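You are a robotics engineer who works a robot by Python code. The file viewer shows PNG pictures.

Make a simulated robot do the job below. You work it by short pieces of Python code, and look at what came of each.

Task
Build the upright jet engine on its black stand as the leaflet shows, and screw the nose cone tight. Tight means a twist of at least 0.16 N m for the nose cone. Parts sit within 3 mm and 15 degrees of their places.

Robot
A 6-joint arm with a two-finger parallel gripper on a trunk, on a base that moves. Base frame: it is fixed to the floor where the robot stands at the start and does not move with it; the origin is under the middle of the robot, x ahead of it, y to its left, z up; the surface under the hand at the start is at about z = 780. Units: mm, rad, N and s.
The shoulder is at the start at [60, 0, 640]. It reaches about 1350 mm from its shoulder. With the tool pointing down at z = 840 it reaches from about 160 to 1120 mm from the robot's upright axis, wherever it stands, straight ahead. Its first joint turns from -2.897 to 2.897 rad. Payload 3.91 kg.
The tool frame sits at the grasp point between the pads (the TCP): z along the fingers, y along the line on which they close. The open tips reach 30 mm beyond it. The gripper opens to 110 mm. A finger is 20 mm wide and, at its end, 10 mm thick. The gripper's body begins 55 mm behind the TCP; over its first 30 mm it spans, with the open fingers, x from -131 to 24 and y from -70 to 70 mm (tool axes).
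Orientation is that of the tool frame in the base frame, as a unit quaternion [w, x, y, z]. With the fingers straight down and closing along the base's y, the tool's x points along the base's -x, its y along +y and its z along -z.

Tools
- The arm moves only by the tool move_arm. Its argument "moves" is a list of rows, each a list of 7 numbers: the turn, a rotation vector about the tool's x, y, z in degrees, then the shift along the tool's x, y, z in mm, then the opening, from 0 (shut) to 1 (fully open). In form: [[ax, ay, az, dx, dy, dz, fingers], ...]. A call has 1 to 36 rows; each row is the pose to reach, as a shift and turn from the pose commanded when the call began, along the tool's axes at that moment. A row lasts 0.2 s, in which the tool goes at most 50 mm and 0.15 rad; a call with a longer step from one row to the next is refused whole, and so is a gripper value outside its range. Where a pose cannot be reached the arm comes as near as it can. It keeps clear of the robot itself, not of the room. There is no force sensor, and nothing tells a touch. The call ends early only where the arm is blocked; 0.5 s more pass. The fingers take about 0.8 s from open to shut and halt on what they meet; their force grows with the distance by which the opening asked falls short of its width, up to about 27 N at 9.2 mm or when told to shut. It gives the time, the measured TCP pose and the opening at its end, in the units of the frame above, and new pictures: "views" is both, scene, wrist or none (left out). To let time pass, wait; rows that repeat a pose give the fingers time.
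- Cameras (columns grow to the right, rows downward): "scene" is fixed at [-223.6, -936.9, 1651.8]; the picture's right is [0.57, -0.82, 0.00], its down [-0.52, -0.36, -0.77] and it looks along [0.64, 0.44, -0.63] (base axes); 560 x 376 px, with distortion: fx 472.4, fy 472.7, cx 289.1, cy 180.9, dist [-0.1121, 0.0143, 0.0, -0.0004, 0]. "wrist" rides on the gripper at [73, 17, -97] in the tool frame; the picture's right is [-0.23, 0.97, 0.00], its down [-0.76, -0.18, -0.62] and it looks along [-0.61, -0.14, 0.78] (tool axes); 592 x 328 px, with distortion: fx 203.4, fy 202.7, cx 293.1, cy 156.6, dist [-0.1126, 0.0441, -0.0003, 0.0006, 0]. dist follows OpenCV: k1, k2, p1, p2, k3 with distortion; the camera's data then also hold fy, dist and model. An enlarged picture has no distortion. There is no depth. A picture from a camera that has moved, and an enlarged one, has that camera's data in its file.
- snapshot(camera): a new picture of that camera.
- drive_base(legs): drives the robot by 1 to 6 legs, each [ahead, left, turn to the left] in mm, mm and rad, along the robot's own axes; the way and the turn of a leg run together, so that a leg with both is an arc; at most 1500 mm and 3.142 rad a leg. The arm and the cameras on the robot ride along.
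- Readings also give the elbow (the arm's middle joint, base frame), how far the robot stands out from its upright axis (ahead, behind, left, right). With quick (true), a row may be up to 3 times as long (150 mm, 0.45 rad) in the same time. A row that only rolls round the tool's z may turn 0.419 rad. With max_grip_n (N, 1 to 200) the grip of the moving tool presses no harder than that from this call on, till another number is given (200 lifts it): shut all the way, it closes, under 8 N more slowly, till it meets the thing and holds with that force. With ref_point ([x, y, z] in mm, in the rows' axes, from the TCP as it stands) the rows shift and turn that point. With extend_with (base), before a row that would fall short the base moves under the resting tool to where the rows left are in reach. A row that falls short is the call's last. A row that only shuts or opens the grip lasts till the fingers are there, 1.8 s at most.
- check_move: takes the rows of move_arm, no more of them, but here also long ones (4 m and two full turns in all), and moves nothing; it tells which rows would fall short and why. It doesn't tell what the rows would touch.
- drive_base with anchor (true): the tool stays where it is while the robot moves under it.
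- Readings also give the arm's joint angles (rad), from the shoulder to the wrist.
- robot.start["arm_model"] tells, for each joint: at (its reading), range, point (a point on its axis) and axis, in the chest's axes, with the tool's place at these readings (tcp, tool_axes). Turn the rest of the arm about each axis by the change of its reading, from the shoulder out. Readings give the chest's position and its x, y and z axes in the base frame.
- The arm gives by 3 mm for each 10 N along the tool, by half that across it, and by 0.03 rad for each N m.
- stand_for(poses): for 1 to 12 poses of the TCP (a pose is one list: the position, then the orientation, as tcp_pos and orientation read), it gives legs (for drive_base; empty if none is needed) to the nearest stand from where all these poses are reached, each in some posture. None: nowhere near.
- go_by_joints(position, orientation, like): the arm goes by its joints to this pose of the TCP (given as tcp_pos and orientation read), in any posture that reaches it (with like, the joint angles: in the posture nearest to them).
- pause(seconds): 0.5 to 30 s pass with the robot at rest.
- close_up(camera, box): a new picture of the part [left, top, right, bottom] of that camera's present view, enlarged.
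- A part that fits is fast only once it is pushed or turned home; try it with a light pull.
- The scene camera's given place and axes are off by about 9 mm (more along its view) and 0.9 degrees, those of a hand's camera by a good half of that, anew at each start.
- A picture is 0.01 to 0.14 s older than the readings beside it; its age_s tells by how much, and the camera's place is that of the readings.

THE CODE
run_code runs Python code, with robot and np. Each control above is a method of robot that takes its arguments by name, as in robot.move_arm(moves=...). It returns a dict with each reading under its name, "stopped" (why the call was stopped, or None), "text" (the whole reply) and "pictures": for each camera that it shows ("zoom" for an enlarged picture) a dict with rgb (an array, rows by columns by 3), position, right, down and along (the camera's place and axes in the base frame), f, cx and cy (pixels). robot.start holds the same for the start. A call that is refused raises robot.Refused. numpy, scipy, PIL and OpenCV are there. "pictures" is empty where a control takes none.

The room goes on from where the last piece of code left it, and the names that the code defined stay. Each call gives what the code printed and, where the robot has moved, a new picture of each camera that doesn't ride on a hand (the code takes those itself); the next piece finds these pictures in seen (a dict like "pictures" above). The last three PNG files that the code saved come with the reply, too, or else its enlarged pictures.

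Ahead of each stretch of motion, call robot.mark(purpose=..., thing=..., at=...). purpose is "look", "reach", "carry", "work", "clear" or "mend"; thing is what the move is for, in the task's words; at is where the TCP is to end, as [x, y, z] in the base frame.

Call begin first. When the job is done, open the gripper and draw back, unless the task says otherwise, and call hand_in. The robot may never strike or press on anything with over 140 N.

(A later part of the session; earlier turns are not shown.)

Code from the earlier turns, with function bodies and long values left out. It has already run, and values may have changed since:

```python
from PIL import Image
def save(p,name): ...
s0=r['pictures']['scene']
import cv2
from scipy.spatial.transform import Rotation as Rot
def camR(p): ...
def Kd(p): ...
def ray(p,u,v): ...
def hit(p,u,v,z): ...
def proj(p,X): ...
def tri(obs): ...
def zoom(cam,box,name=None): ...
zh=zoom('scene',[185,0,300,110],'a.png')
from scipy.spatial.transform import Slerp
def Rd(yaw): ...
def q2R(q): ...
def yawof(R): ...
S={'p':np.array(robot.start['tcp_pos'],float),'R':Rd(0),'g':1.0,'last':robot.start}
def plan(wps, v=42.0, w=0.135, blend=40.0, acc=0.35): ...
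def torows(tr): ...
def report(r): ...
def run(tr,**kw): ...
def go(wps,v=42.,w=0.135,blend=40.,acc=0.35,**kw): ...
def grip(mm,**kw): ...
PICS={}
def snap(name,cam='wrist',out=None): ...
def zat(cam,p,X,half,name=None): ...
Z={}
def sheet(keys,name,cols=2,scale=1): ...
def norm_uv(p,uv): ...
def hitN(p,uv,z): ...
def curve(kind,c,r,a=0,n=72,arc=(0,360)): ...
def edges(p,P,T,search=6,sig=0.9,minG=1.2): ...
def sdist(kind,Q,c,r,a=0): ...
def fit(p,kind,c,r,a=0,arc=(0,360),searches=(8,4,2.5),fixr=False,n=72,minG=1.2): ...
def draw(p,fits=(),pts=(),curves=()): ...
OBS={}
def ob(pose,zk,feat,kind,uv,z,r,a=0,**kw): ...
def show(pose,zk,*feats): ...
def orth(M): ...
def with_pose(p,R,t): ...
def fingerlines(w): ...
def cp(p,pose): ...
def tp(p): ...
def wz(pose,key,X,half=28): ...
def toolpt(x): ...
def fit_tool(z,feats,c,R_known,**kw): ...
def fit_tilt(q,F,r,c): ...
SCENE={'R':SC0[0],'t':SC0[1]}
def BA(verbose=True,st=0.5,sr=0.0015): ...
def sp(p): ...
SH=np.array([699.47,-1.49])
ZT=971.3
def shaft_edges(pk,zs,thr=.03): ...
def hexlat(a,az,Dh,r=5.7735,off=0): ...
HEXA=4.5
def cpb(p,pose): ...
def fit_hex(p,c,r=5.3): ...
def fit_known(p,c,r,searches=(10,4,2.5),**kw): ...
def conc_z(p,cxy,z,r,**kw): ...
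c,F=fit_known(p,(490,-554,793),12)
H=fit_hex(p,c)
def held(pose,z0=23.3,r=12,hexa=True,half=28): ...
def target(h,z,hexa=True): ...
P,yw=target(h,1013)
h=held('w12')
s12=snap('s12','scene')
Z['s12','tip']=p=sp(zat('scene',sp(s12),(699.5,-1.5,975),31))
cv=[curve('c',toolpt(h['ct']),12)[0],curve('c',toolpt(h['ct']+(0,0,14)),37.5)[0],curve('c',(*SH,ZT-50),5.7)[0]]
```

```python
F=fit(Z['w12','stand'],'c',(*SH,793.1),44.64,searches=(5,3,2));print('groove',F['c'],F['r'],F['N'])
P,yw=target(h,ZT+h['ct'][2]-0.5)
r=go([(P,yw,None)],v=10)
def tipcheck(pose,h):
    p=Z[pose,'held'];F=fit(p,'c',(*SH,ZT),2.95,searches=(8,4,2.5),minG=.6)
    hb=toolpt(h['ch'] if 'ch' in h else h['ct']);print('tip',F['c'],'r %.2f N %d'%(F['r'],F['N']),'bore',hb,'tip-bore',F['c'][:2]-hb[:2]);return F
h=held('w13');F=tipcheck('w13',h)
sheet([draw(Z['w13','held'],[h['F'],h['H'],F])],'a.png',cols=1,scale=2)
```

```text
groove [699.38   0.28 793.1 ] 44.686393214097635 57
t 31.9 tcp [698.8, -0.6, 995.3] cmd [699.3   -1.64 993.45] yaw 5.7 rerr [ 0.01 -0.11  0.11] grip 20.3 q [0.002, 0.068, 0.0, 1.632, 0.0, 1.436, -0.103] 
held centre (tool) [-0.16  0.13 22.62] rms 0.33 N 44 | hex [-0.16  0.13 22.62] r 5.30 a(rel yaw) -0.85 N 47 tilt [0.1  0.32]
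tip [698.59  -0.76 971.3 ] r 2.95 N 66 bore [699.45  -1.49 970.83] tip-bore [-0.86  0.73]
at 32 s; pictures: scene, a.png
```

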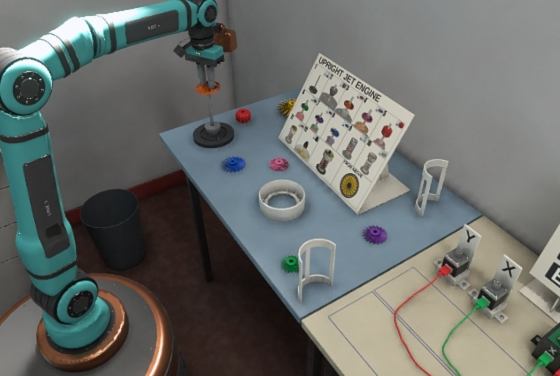

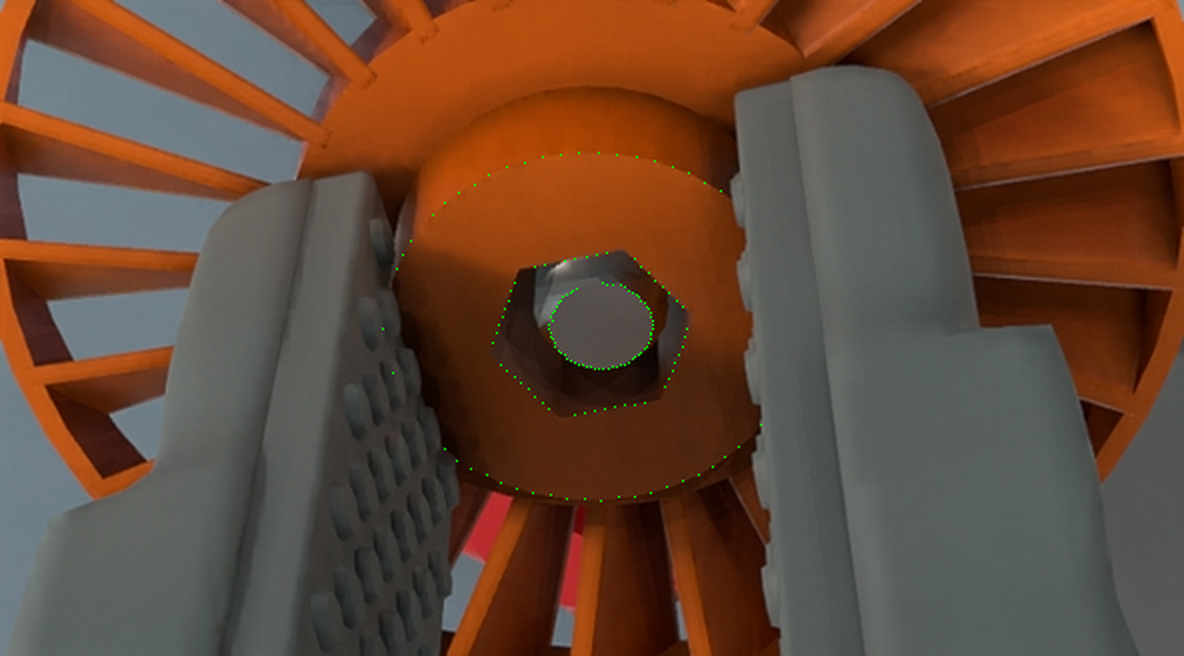

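```python
P0=S['p'].copy();P1=P0+(-.5,.65,0)
r=go([((P1[0],P1[1],992.5),5.4,None),((P1[0],P1[1],975),5.4,None)],v=[3,6],blend=1)
h=held('w14');sheet([h['im']],'a.png',cols=1,scale=2)
```

```text
t 33.7 tcp [698.9, -0.3, 976.7] cmd [698.8   -0.99 975.  ] yaw 5.2 rerr [-0.11 -0.01 -0.24] grip 20.3 q [0.0, 0.07, 0.0, 1.663, -0.002, 1.405, -0.091] 
held centre (tool) [-2.7  -0.63 27.45] rms 0.38 N 29 | hex [-3.03 -0.55 27.45] r 5.35 a(rel yaw) 1.11 N 33 tilt [0.29 0.62]
at 34 s; pictures: scene, a.png
```

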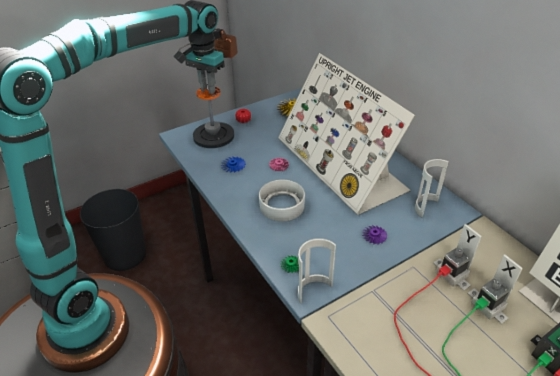

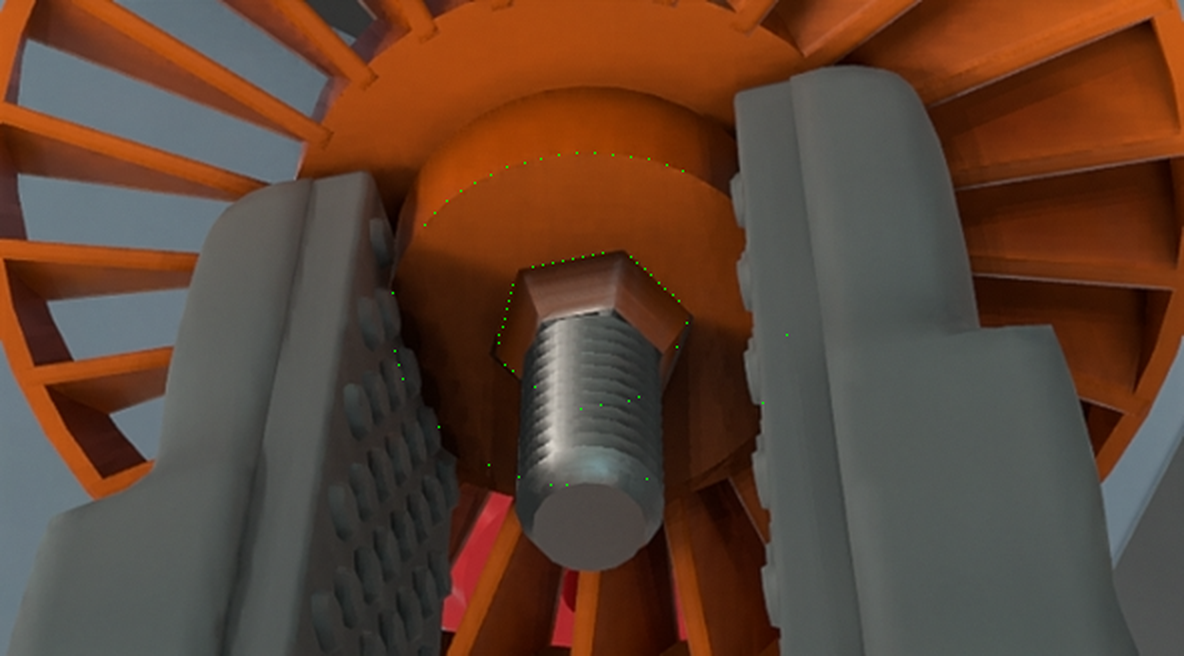

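```python
r=go([((P1[0],P1[1],925),5.4,None)],v=16)
robot.mark(purpose='clear',thing='orange turbine wheel',at=[697,0,1015])
r=grip(36)
def stackview(name,zs,rs,zc=850):
    s=snap(name,'scene');p=Z[name,'st']=sp(zat('scene',sp(s),(699.5,-1.5,zc),31))
    return draw(p,curves=[curve('c',(*SH,z),r)[0] for z,r in zip(zs,rs)])
im=stackview('s15',[837.1,829.1],[12,37.5])
zb=sp(zat('scene',sp(PICS['s15']),toolpt((-70,0,-110)),36))
sheet([im,zb['rgb']],'a.png',cols=1,scale=2)
```

```text
t 35.4 tcp [699.8, 0.9, 926.2] cmd [698.8   -0.99 925.  ] yaw 5.2 rerr [-0.12  0.11 -0.24] grip 20.3 q [-0.002, 0.082, 0.0, 1.744, -0.002, 1.314, -0.089] 
t 35.9 tcp [699.3, 1.3, 925.9] cmd [698.8   -0.99 925.  ] yaw 5.2 rerr [-0.12  0.11 -0.24] grip 36.2 q [-0.002, 0.08, 0.0, 1.745, -0.002, 1.314, -0.089]
at 36 s; pictures: scene, a.png
```

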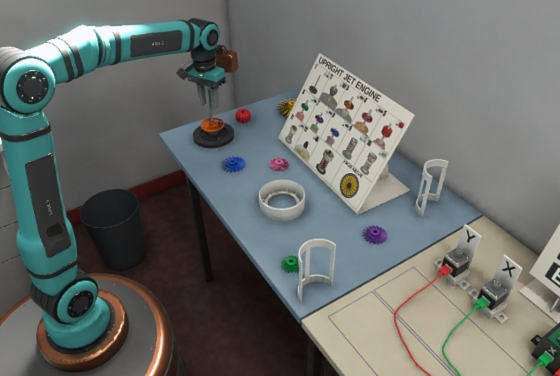

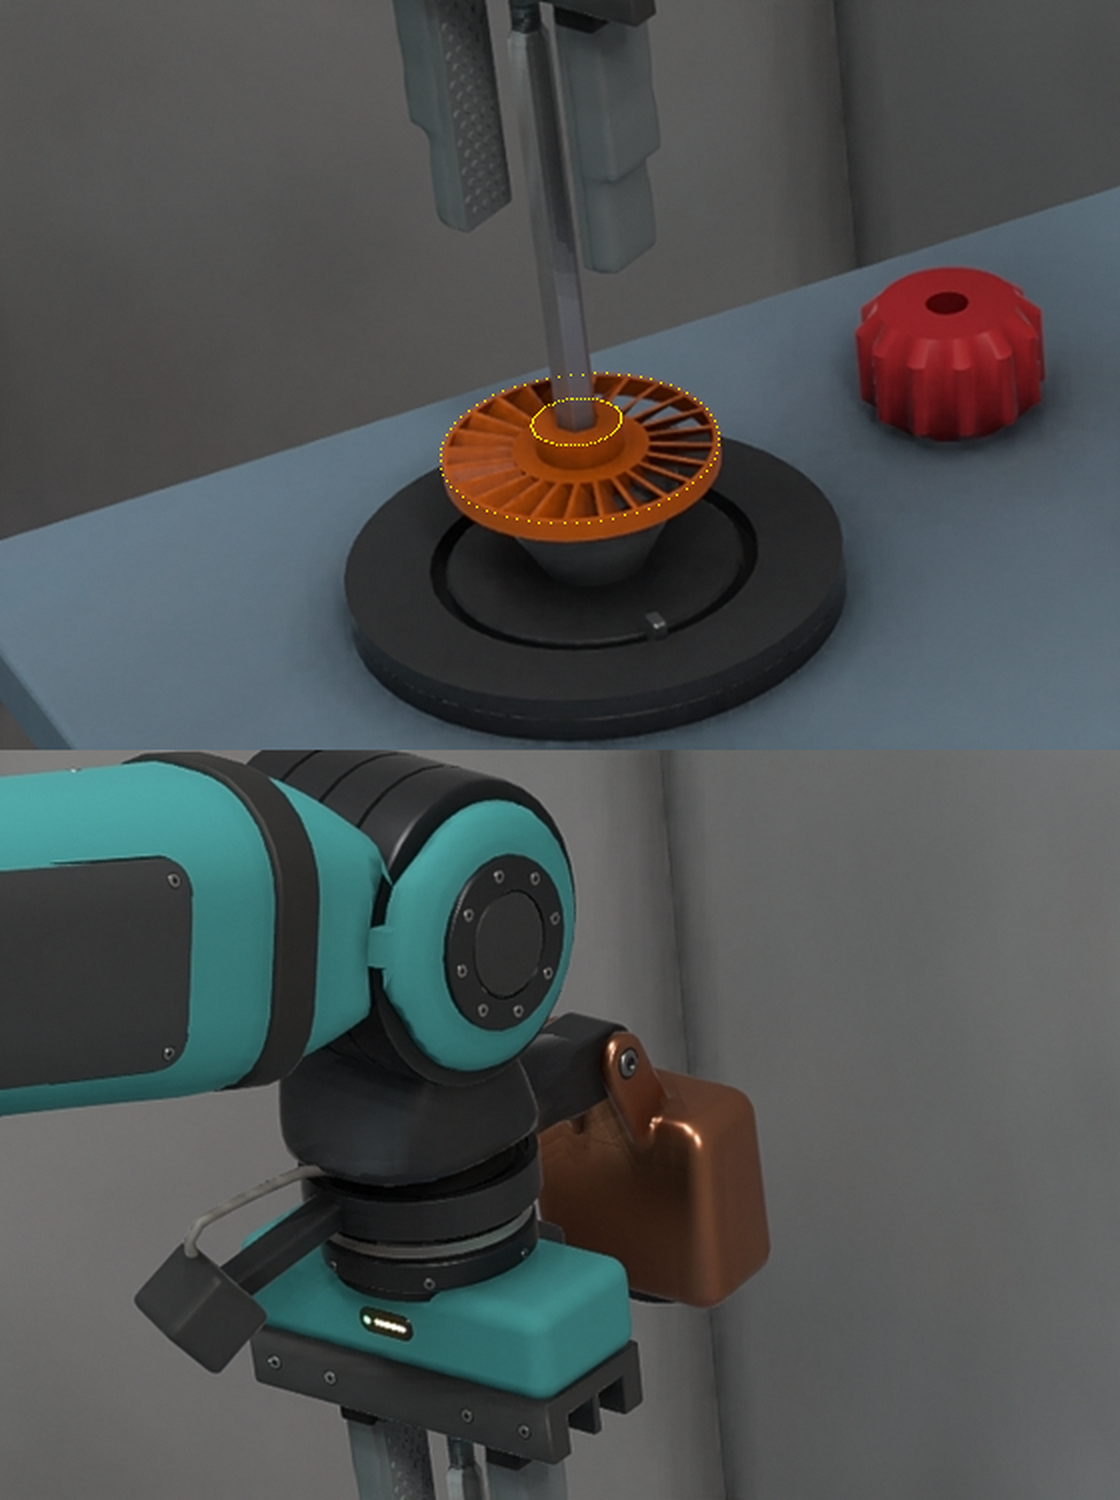

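```python
def inframe(p,P,yaw):
    R=Rot.from_euler('z',yaw,degrees=True).as_matrix();return with_pose(p,R.T@camR(p),R.T@(p['position']-P))
Pa=PICS['w0']['cmd'][0];Pb=S['p']
for nm,(ya,yb) in dict(tool=(0,5.4),link5=(-29.8,0.1)).items():
    for f,ua,ub in [('screw',(346,153),(313.5,155)),('nearbot',(378,256),(356,278.5)),('neartop',(372,183),(348,193)),('farbot',(402,240),(385,258))]:
        print(nm,f,tri([(inframe(sp(zh),Pa,ya),*ua),(inframe(zb,Pb,yb),*ub)]))
A=hit(sp(s0),279,137,781);Bq=hit(sp(s0),358,213,781);e=(Bq-A)/np.linalg.norm(Bq-A);print(A,Bq)
LT=[]
for P,uv in((A,(319.5,53.5)),(Bq,(414.5,115))):
    rr=ray(sp(s0),*uv);o=SCENE['t'];t=((P-o)@e)/(rr@e);LT.append(o+t*rr)
print(LT,hit(sp(s0),410,190,780))
```

```text
tool screw (array([161.79,  44.36,  88.51]), [0.15930074636377492, 0.15930074636385225])
tool nearbot (array([299.02, 119.3 , -76.38]), [0.6491564946328818, 0.6491564946328954])
tool neartop (array([ 34.63, -74.41, 139.81]), [0.6437593031289096, 0.6437593031289115])
tool farbot (array([328.06, 112.46, -70.62]), [0.4531801238958876, 0.4531801238957953])
link5 screw (array([ 54.4 , -34.24, 153.71]), [4.700562758506741, 4.700562758506747])
link5 nearbot (array([ 71.23, -43.03,  74.74]), [8.509677639577202, 8.509677639577195])
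link5 neartop (array([ 66.59, -47.22, 132.04]), [7.718311429612963, 7.718311429613036])
link5 farbot (array([ 83.25, -57.06,  88.75]), [9.950837153181826, 9.950837153181828])
[ 813.63 -184.07  781.  ] [ 635.56 -567.84  781.  ]
[array([ 948.64, -246.71, 1038.12]), array([ 769.57, -630.03, 1040.02])] [ 803.92 -646.84  780.  ]
at 36 s; pictures: none, as the robot has not moved
```

```python
q=inframe(zb,Pb,5.4)
def hitax(p,uv,ax,val):
    r=ray(p,*uv);o=p['position'];return o+r*(val-o[ax])/r[ax]
fb=hitax(q,(386,256),0,131);print('farbot',fb)
for nm,uv in [('nearbot',(354,280)),('neartop',(346,192)),('fartop',(376,172)),('screw',(313.5,155))]: print(nm,hitax(q,uv,1,fb[1]))
print('screw y=-22',hitax(q,(313.5,155),1,-22))
for nm,uv in [('cam bottom',(109,312)),('cam left',(66,278)),('cam top',(92,247)),('cam right',(134,285))]: print(nm,hitax(q,uv,1,18),hitax(q,uv,1,0))
print('rail',hitax(q,(275,357),0,-24),hitax(q,(128,320),0,-24),hitax(q,(320,327),0,24))
```

```text
farbot [131.   -28.6   48.02]
nearbot [ 94.68 -28.6   47.32]
neartop [ 94.45 -28.6  105.96]
fartop [127.38 -28.6  105.92]
screw [ 65.47 -28.6  140.88]
screw y=-22 [ 74.2  -22.   136.15]
cam bottom [-79.08  18.    92.63] [-98.56   0.   105.84]
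cam left [-108.82   18.    126.83] [-127.68    0.    139.32]
cam top [-84.28  18.   134.95] [-103.65    0.    147.28]
cam right [-54.83  18.    98.79] [-74.82   0.   111.87]
rail [-24.   -54.07  56.22] [-24.    54.74  53.43] [ 24.   -52.42  53.17]
at 36 s; pictures: none, as the robot has not moved
```

```python
from scipy.spatial import cKDTree
def boxpts(x,y,z,st=8):
    g=[np.linspace(a,b,max(2,int(np.ceil((b-a)/st))+1)) for a,b in(x,y,z)]
    P=np.array(np.meshgrid(*g)).reshape(3,-1).T
    m=np.zeros(len(P),bool)
    for k,(a,b) in enumerate((x,y,z)): m|=(P[:,k]==a)|(P[:,k]==b)
    return P[m]
def cylpts(c,r,z0,z1,arc=(0,360),st=3,cap=False):
    t=np.radians(np.linspace(*arc,max(8,int(r*np.radians(arc[1]-arc[0])/st))));zs=np.linspace(z0,z1,max(2,int((z1-z0)/st)+1))
    P=[np.c_[c[0]+r*np.cos(t),c[1]+r*np.sin(t),np.full(len(t),z)] for z in zs]
    if cap: P+=[np.c_[c[0]+q*np.cos(t),c[1]+q*np.sin(t),np.full(len(t),z1)] for q in np.arange(0,r,st)]
    return np.vstack(P)
def quad(a,b,c,d,st=4):
    a,b,c,d=map(np.array,(a,b,c,d));u=np.linspace(0,1,int(np.linalg.norm(b-a)/st)+2)[:,None,None];v=np.linspace(0,1,int(np.linalg.norm(d-a)/st)+2)[None,:,None]
    return ((a*(1-u)+b*u)*(1-v)+(d*(1-u)+c*u)*v).reshape(-1,3)
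def handpts(g):
    H={'copper':boxpts((-131,-60),(-48,48),(-150,-52)),'cam':boxpts((50,112),(-2,38),(-142,-76)),'rail':boxpts((-24,24),(-max(58,g/2+16),max(58,g/2+16)),(-105,-55)),
       'wrist':cylpts((0,0),62,-280,-105,st=12)}
    H['fingers']=np.vstack([boxpts((-10,10),(g/2,g/2+10),(5,30),4),boxpts((-10,10),(-g/2-10,-g/2),(5,30),4),boxpts((-10,10),(g/2,g/2+16),(-55,5),5),boxpts((-10,10),(-g/2-16,-g/2),(-55,5),5)])
    return H
OB={'leaflet':quad(A,Bq,LT[1],LT[0]),'shaft':cylpts(SH,6,793,ZT,cap=True),'cas1':cylpts((346,-616),43,779,919,arc=(-25,156)),'cas2':cylpts((759,-725),43,779,919,arc=(-9,172)),
    'fancase':cylpts((553,-374),63,779,825),'red':cylpts((833.4,-19.9),27,779,813,cap=True),'fan':cylpts((978.4,-125.8),56,779,803,cap=True)}
OT={k:cKDTree(v) for k,v in OB.items()}
def clear(tr,extra=None,skip=(),lim=45):
    res={}
    tr=[(S['p'],S['R'],S['g'])]+list(tr);dense=[]
    for a,b in zip(tr[:-1],tr[1:]):
        for t in(.33,.66,1): dense.append((a[0]*(1-t)+b[0]*t,Slerp([0,1],Rot.concatenate([a[1],b[1]]))(t),a[2]*(1-t)+b[2]*t))
    for i,(p,R,g) in enumerate(dense):
        H=handpts(g*110)
        if extra is not None: H['load']=extra
        for hn,hp in H.items():
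            W=p+R.apply(hp)
            for on,T in OT.items():
                if on in skip: continue
                d=T.query(W,distance_upper_bound=lim)[0].min()
                if d<res.get((hn,on),(lim,))[0]: res[hn,on]=(round(float(d),1),i//3)
    print('rows',len(tr)-1,'clear',res)
tr=plan([((698,-1,1040),8,40),((680,-245,940),83,40),((692.3,-269.3,858),83,40)],blend=32);clear(tr)
```

```text
rows 18 clear {('rail', 'shaft'): (10.9, 0), ('fingers', 'shaft'): (11.7, 0)}
at 36 s; pictures: none, as the robot has not moved
```

```python
robot.mark(purpose='reach',thing='pink turbine wheel',at=[692.3,-268,817])
r=run(tr)
def pre(pose,key,c0,rdisc=None):
    snap(pose);p=wz(pose,key,c0,28);c,F=fit_known(p,c0,12,searches=(16,5,2.5));H=fit_hex(p,c);OBS[pose,key+'O']=F
    print(key,c,'N',F['N'],'hex',H['c'],'r %.2f a %.1f N %d'%(H['r'],H['a']%60,H['N']))
    if rdisc: print('disc',conc_z(p,c[:2],c[2]-8,rdisc))
    return c,H['a']%60,draw(p,[F,H])
c,a,im=pre('w16','pink',(692.3,-269.3,793),14)
Image.fromarray(PICS['w16']['rgb']).save('b.png');sheet([im,PICS['w16']['rgb']],'a.png',cols=1,scale=2)
```

```text
t 40.7 tcp [693.4, -268.2, 863.2] cmd [ 692.3 -269.3  858. ] yaw 82.7 rerr [ 0.01  0.16 -0.29] grip 39.2 q [0.401, 0.183, 0.0, 1.738, 0.002, 1.216, -1.847] 
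pink [ 692.38 -270.11  791.26] N 72 hex [ 692.38 -270.11  791.26] r 5.29 a 22.6 N 48
disc (array([ 692.39, -270.12,  783.21]), np.float64(14.53396006471023), 40)
at 41 s; pictures: scene, b.png, a.png
```

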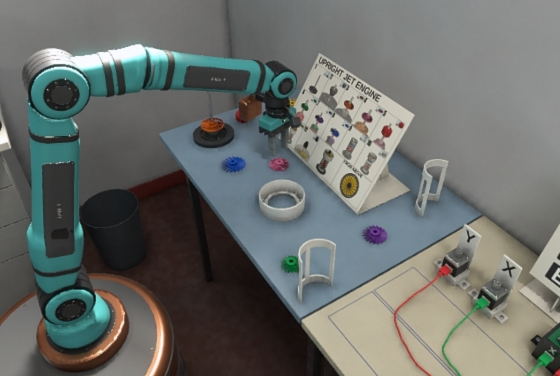

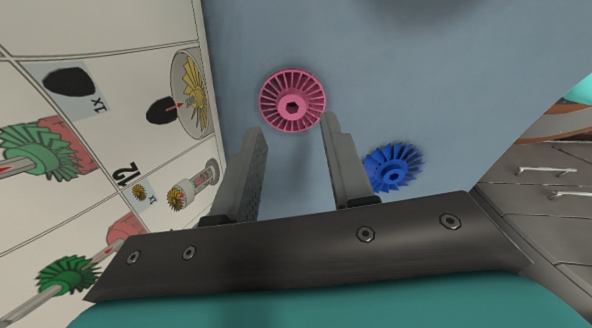

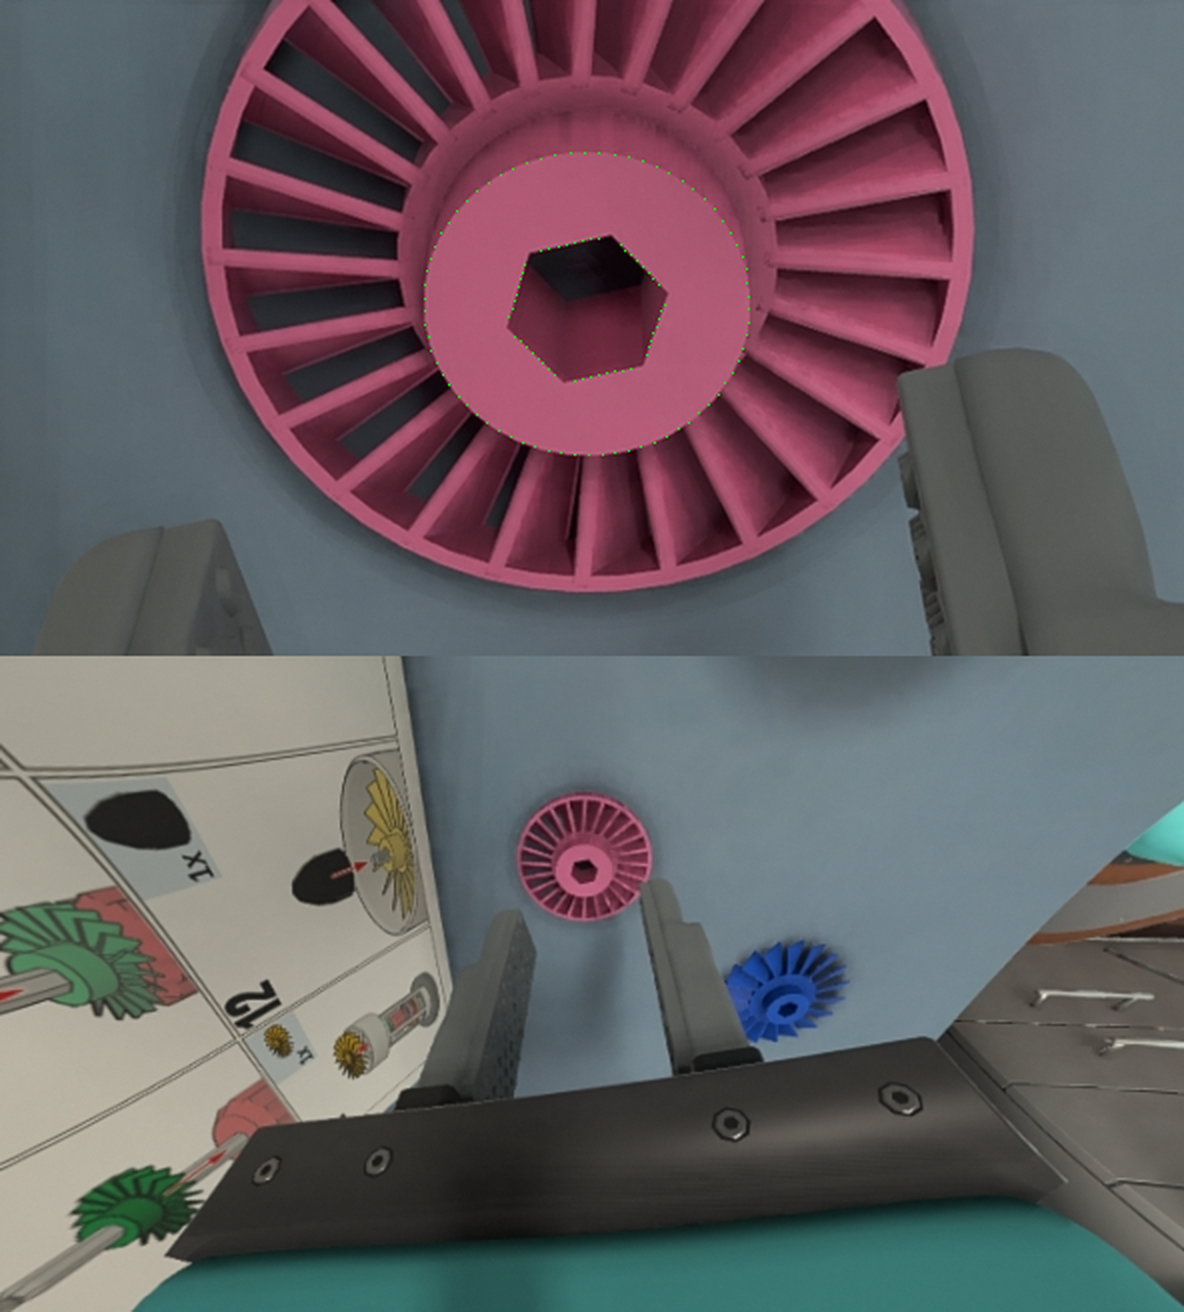

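```python
wz('w16','blue',(615.1,-152.8,793),28);ob('w16','blue','blueO','c',(615.1,-152.8,792),792,12,searches=(10,4,2))
r=go([((692.4,-269.8,815.5),83,33)],v=22)
r=grip(12)
h=held('w17');sheet([h['im']],'a.png',cols=1,scale=2)
P,yw=target(h,1013);print(P,yw)
wheel=cylpts((0,0),31,30,37)
tr=plan([((690,-262,900),80,None),((P[0]-3,P[1]-50,1030),yw,None),(P,yw,None),((P[0],P[1],ZT+h['ct'][2]-.5),yw,None)],v=[30,42,18,10],blend=35);clear(tr[:-5],wheel)
```

```text
w16 blueO [ 614.79 -154.83  792.  ] r 11.91 a 0.0 rms 0.18 N 71
t 42.4 tcp [692.8, -267.4, 818.7] cmd [ 692.4 -269.8  815.5] yaw 82.8 rerr [ 0.    0.   -0.22] grip 32.6 q [0.4, 0.204, 0.0, 1.792, -0.002, 1.138, -1.845] 
t 43.0 tcp [692.3, -267.9, 818.6] cmd [ 692.4 -269.8  815.5] yaw 82.8 rerr [-0.09 -0.08 -0.22] grip 20.3 q [0.401, 0.204, 0.0, 1.794, -0.002, 1.138, -1.847] 
held centre (tool) [ 0.29  0.05 23.31] rms 0.29 N 45 | hex [ 0.28  0.03 23.31] r 5.30 a(rel yaw) -0.49 N 47 tilt [ 0.16 -0.29]
[ 699.75   -1.5  1013.  ] 4.990132015283869
rows 15 clear {('load', 'leaflet'): (43.0, 0), ('load', 'shaft'): (15.0, 14), ('fingers', 'shaft'): (23.8, 14)}
at 43 s; pictures: scene, a.png
```

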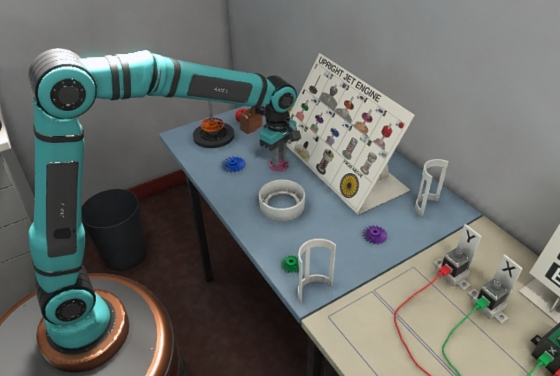

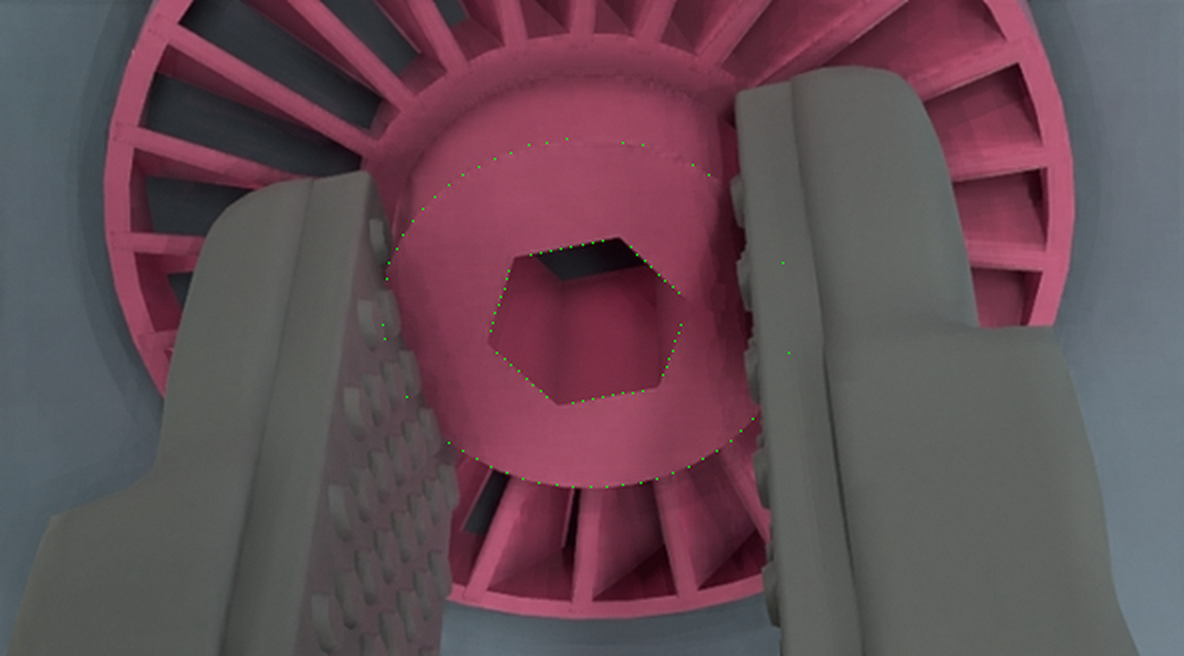

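```python
SH=np.array([699.2,-1.1])
def thread_on(h,lift,pose,hexa=True,L=14,load=None,v0=30):
    zb=ZT+h['ct'][2]+L+5
    P,yw=target(h,zb,hexa)
    d=P[:2]-np.array(lift[-1][0][:2]);d/=np.linalg.norm(d)
    wps=lift+[((P[0]-45*d[0],P[1]-45*d[1],zb+17),yw,None),(P,yw,None)]
    tr=plan(wps,v=[v0]+[42]*len(lift)+[16],blend=35) if False else plan(wps,v=[v0]+[42]*len(lift[1:])+[42,16],blend=35)
    clear(tr,load);return tr,P,yw
tr,P,yw=thread_on(h,[((690,-262,900),80,None)],'w18',load=wheel)
robot.mark(purpose='carry',thing='pink turbine wheel',at=[700,0,927])
r=run(tr)
h2=held('w18')
if np.linalg.norm(h2['ch']-h['ch'])<1 and abs(h2['a']-h['a'])<2:
    r=go([((P[0],P[1],ZT+h['ct'][2]-.5),yw,None)],v=10)
    h3=held('w19');F=tipcheck('w19',h)
    sheet([draw(Z['w19','held'],[h3['F'],h3['H'],F])],'a.png',cols=1,scale=2)
```

```text
rows 19 clear {('load', 'leaflet'): (43.0, 0), ('load', 'shaft'): (14.1, 15), ('fingers', 'shaft'): (12.3, 18)}
t 47.7 tcp [700.0, 0.8, 1016.2] cmd [ 699.48   -1.11 1013.61] yaw 5.0 rerr [ 0.01 -0.23  0.05] grip 20.3 q [-0.003, 0.068, 0.0, 1.595, -0.002, 1.473, -0.087] 
held centre (tool) [ 0.25  0.05 23.27] rms 0.24 N 48 | hex [ 0.25  0.04 23.27] r 5.29 a(rel yaw) -0.64 N 43 tilt [ 0.01 -0.23]
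t 49.1 tcp [698.6, -0.8, 996.8] cmd [699.48  -1.11 994.11] yaw 5.0 rerr [ 0.01 -0.23  0.05] grip 20.3 q [0.0, 0.068, 0.0, 1.632, -0.002, 1.436, -0.089] 
held centre (tool) [ 0.25  0.07 23.25] rms 0.25 N 45 | hex [ 0.29  0.06 23.25] r 5.28 a(rel yaw) -0.30 N 45 tilt [ 0.02 -0.24]
tip [698.76  -0.73 971.3 ] r 2.94 N 65 bore [699.2  -1.1 970.8] tip-bore [-0.44  0.37]
at 49 s; pictures: scene, a.png
```

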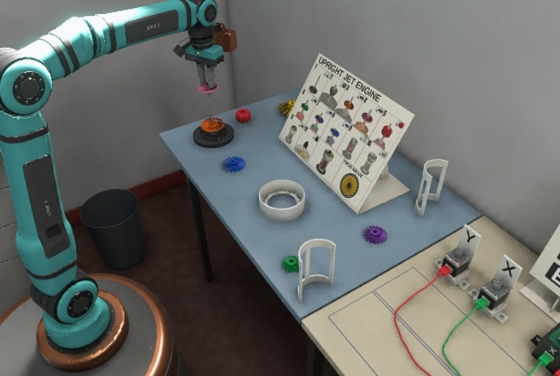

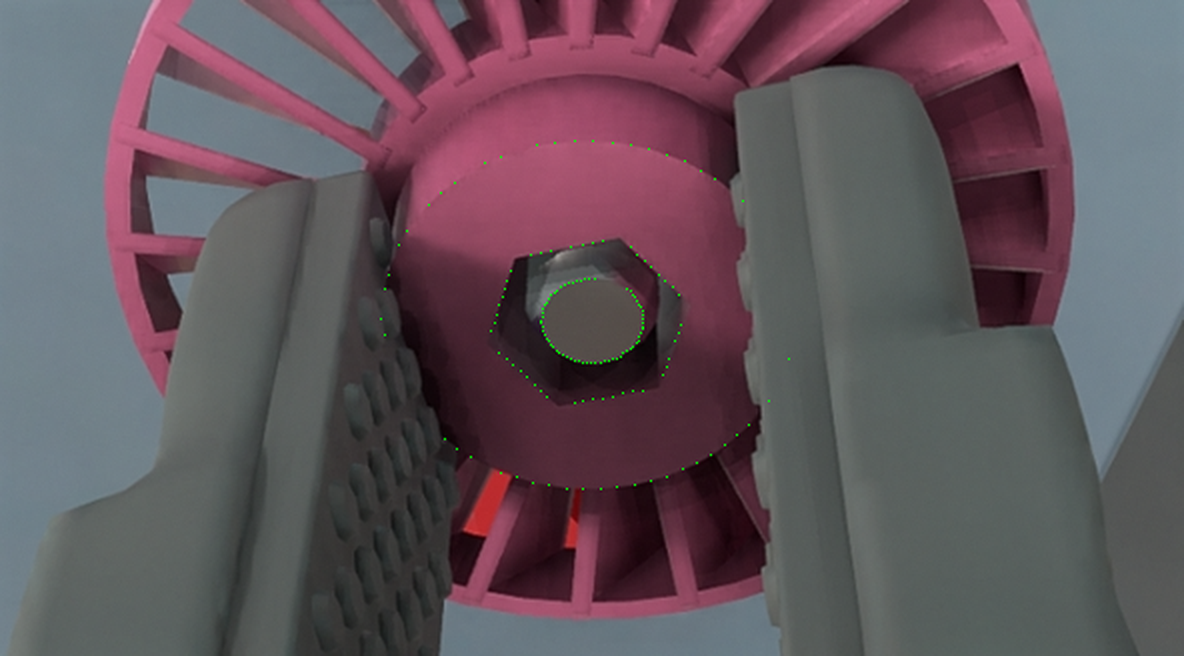

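```python
SH=np.array([699.0,-0.8])
def slide(h,zend,pose,hexa=True):
    P,yw=target(h,zend,hexa);z0=S['p'][2]
    r=go([((P[0],P[1],z0-2),yw,None),((P[0],P[1],z0-16),yw,None),(P,yw,None)],v=[4,7,16],blend=1)
    snap(pose);return wz(pose,'held',toolpt((0,0,23.3)),28)
p=slide(h,925,'w20')
F=fit(p,'c',toolpt(h['ct']+(0,0,8)),30.5,searches=(6,3,2),arc=(100,270));print(F['c'],F['r'],F['N'])
r0=S['last'];im0=p['rgb']
if not r0['stopped'] and abs(r0['tcp_pos'][2]-927)<3.5:
    robot.mark(purpose='clear',thing='pink turbine wheel',at=[697,0,1015])
    r=grip(36)
im=stackview('s21',[851.1,843.1],[12,30.5])
sheet([im0,im],'a.png',cols=1,scale=2)
```

```text
t 51.4 tcp [700.3, 0.1, 926.5] cmd [699.28  -0.81 925.  ] yaw 5.0 rerr [-0.1  -0.35  0.05] grip 20.3 q [-0.002, 0.08, 0.0, 1.745, -0.002, 1.309, -0.087] 
[698.92  -0.68 893.69] 30.43039981388693 3
t 51.9 tcp [699.9, 0.2, 926.1] cmd [699.28  -0.81 925.  ] yaw 5.2 rerr [0.34 0.01 0.17] grip 36.1 q [0.002, 0.082, 0.0, 1.744, 0.005, 1.314, -0.093]
at 52 s; pictures: scene, a.png
```

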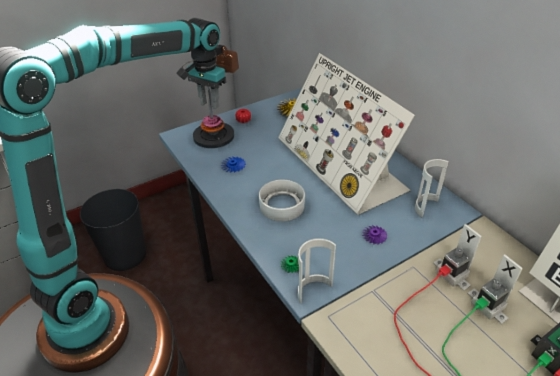

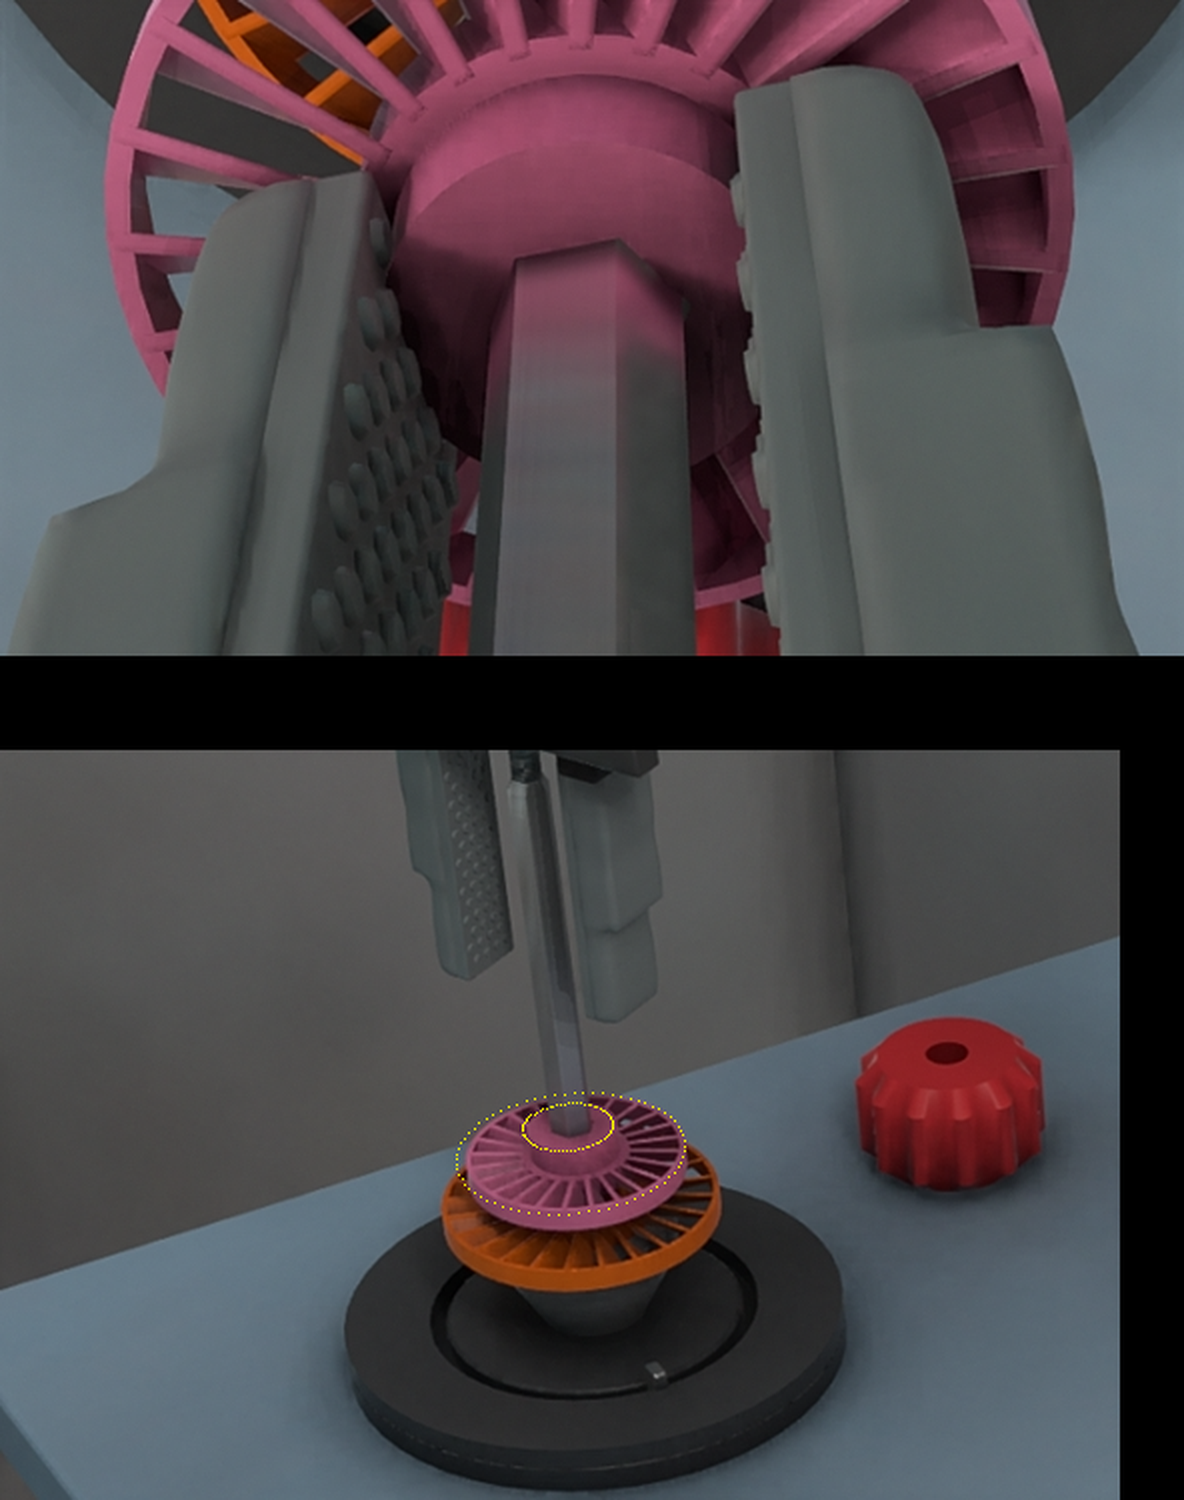

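```python
def topdown(p,z=779,x=(250,1250),y=(-950,250),res=2):
    xs=np.arange(x[1],x[0],-res);ys=np.arange(y[1],y[0],-res)
    X,Y=np.meshgrid(xs,ys,indexing='ij');P=np.c_[X.ravel(),Y.ravel(),np.full(X.size,z)]
    Xc=(P-p['position'])@camR(p);uv=proj(p,P);bad=(Xc[:,2]<1)|(np.linalg.norm(Xc[:,:2],axis=1)/np.maximum(Xc[:,2],1e-6)>1.9);uv[bad]=-10
    return cv2.remap(p['rgb'],uv[:,0].reshape(X.shape).astype(np.float32),uv[:,1].reshape(X.shape).astype(np.float32),cv2.INTER_LINEAR)
sheet([topdown(sp(PICS['s21'])),topdown(cp(PICS['w1'],'w1')),topdown(cp(PICS['w5'],'w5')),topdown(cp(PICS['w18'],'w18'))],'a.png')
p=cpb(Z['w2','red'],'w2')
sheet([topdown(p,806,(793,873),(-60,20),.15)],'b.png',cols=1)
for uv in [(258,58),(329,42),(384,57),(415,103),(203,97),(166,157),(167,217)]:
    q=hit(p,*uv,807)[:2]-(833.44,-19.85);print(np.degrees(np.arctan2(q[1],q[0]))%30,np.linalg.norm(q))
```

```text
15.762297038965471 26.297684606329973
15.610842498854623 26.086065589401382
17.834422051885866 26.396614602340577
17.185473662128373 26.902711124499127
12.135237112554535 26.502241291513926
12.95382586089515 26.489276418698054
16.58625033456717 26.185319879976717
at 52 s; pictures: a.png, b.png
```

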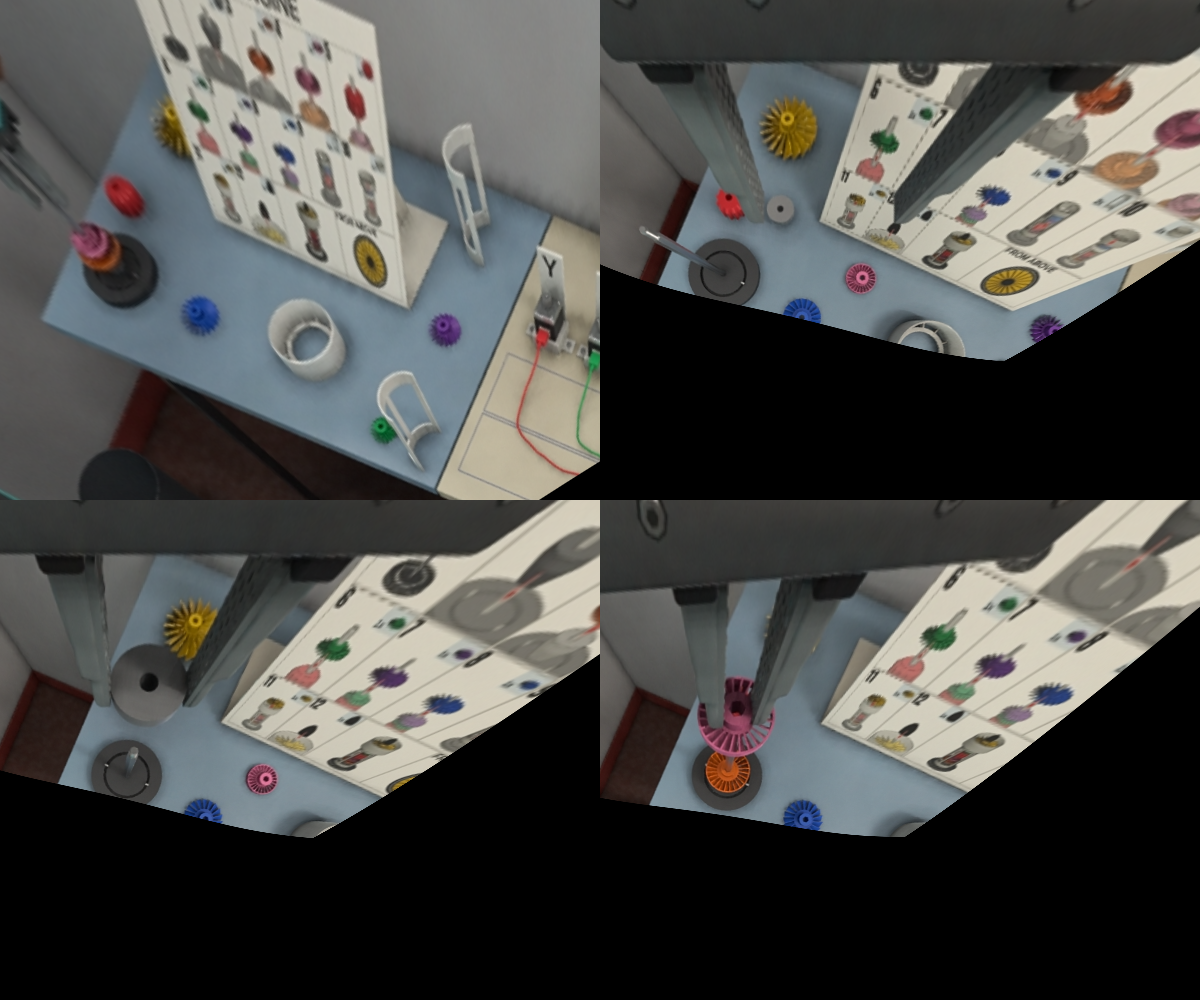

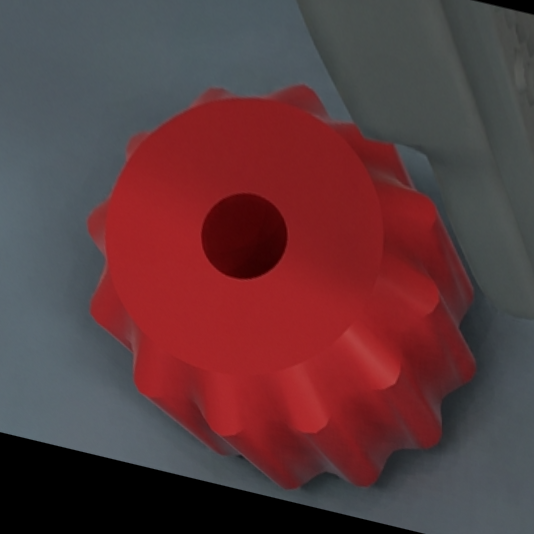

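```python
OT.pop('red')
tr=plan([((701,-1,1025),4,44),((825,-19,960),-30,70),((833.4,-19.9,870),-30,70)],blend=22);clear(tr)
robot.mark(purpose='reach',thing='red combustor',at=[833.4,-18.5,830])
r=run(tr)
snap('w22',out='b.png');p=wz('w22','red',(833.4,-19.9,813),36)
c,F=fit_known(p,(833.4,-19.9,813),6.12,searches=(14,4,2.5));print(c,F['N']);OBS['w22','redH']=F
F2=fit(p,'c',c,20,searches=(10,4,2.5));print(F2['c'],F2['r'],F2['N'])
sheet([draw(p,[F,F2])],'a.png',cols=1,scale=2)
```

```text
rows 12 clear {('rail', 'shaft'): (11.0, 0), ('fingers', 'shaft'): (11.6, 0), ('cam', 'shaft'): (43.5, 9)}
t 55.1 tcp [833.4, -19.1, 870.5] cmd [833.4 -19.9 870. ] yaw -30.3 rerr [ 0.25  0.05 -0.27] grip 70.1 q [0.026, 0.319, 0.0, 1.532, 0.005, 1.286, 0.499] 
[833.16 -18.17 814.44] 72
[833.17 -18.18 814.44] 19.85437244137161 72
at 55 s; pictures: scene, b.png, a.png
```

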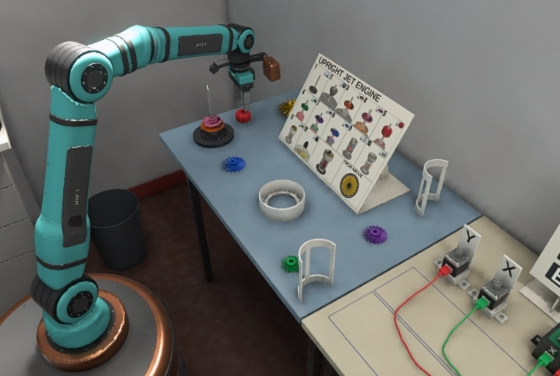

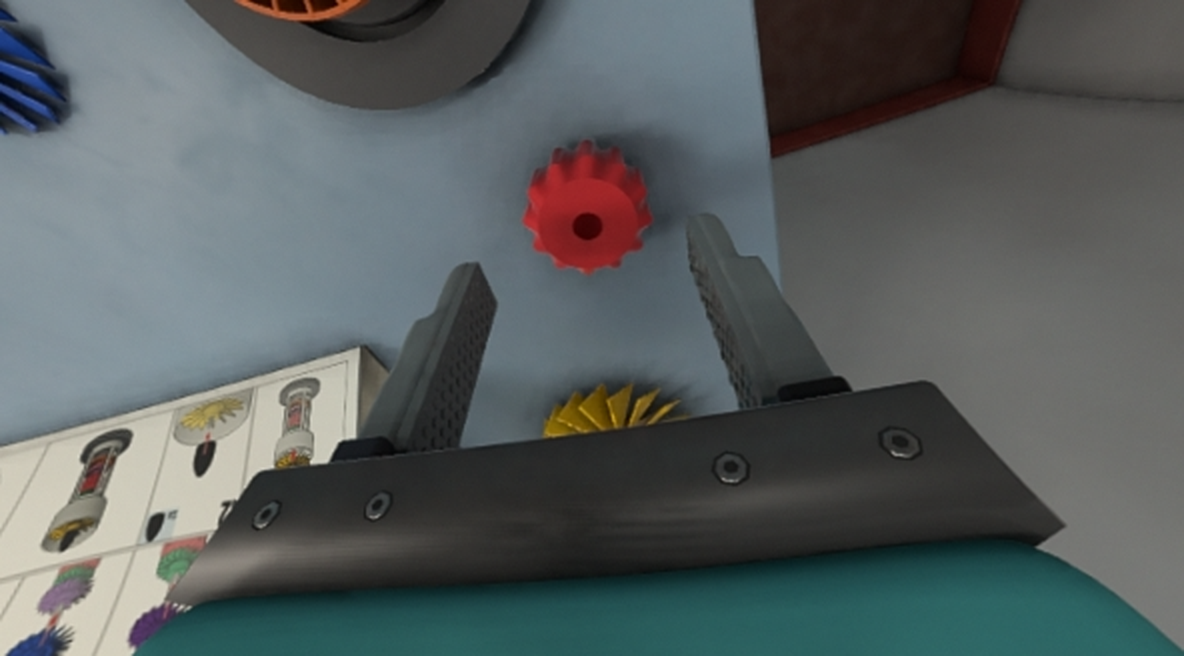

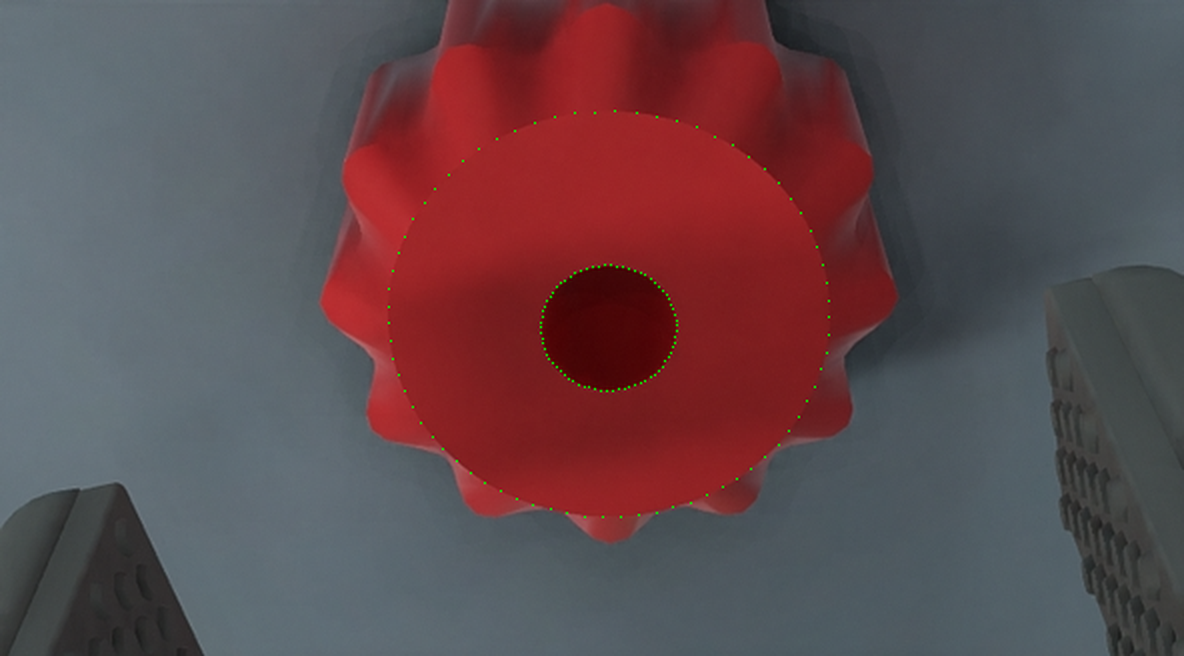

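```python
r=go([((833.7,-18.8,828),-30,63)],v=22)
r=grip(38)
h=held('w23',z0=14.7,r=20,hexa=False,half=40)
Fh=fit(Z['w23','held'],'c',toolpt(h['ct']),6.15,searches=(4,2.5));print(S['R'].inv().apply(Fh['c']-S['p']),Fh['r'])
sheet([h['im']],'a.png',cols=1,scale=2)
```

```text
t 56.9 tcp [834.4, -18.9, 828.9] cmd [833.7 -18.8 828. ] yaw -30.3 rerr [ 0.17  0.19 -0.27] grip 63.7 q [0.024, 0.339, 0.0, 1.583, 0.003, 1.218, 0.501] 
t 57.5 tcp [833.9, -18.8, 828.6] cmd [833.7 -18.8 828. ] yaw -30.3 rerr [ 0.17  0.19 -0.27] grip 52.2 q [0.024, 0.339, 0.0, 1.585, 0.003, 1.218, 0.501] 
held centre (tool) [ 0.6  0.1 14.7] rms 0.16 N 70 tilt [ 0.02 -0.1 ]
[ 0.6   0.09 14.7 ] 6.170617821275071
at 58 s; pictures: scene, a.png
```

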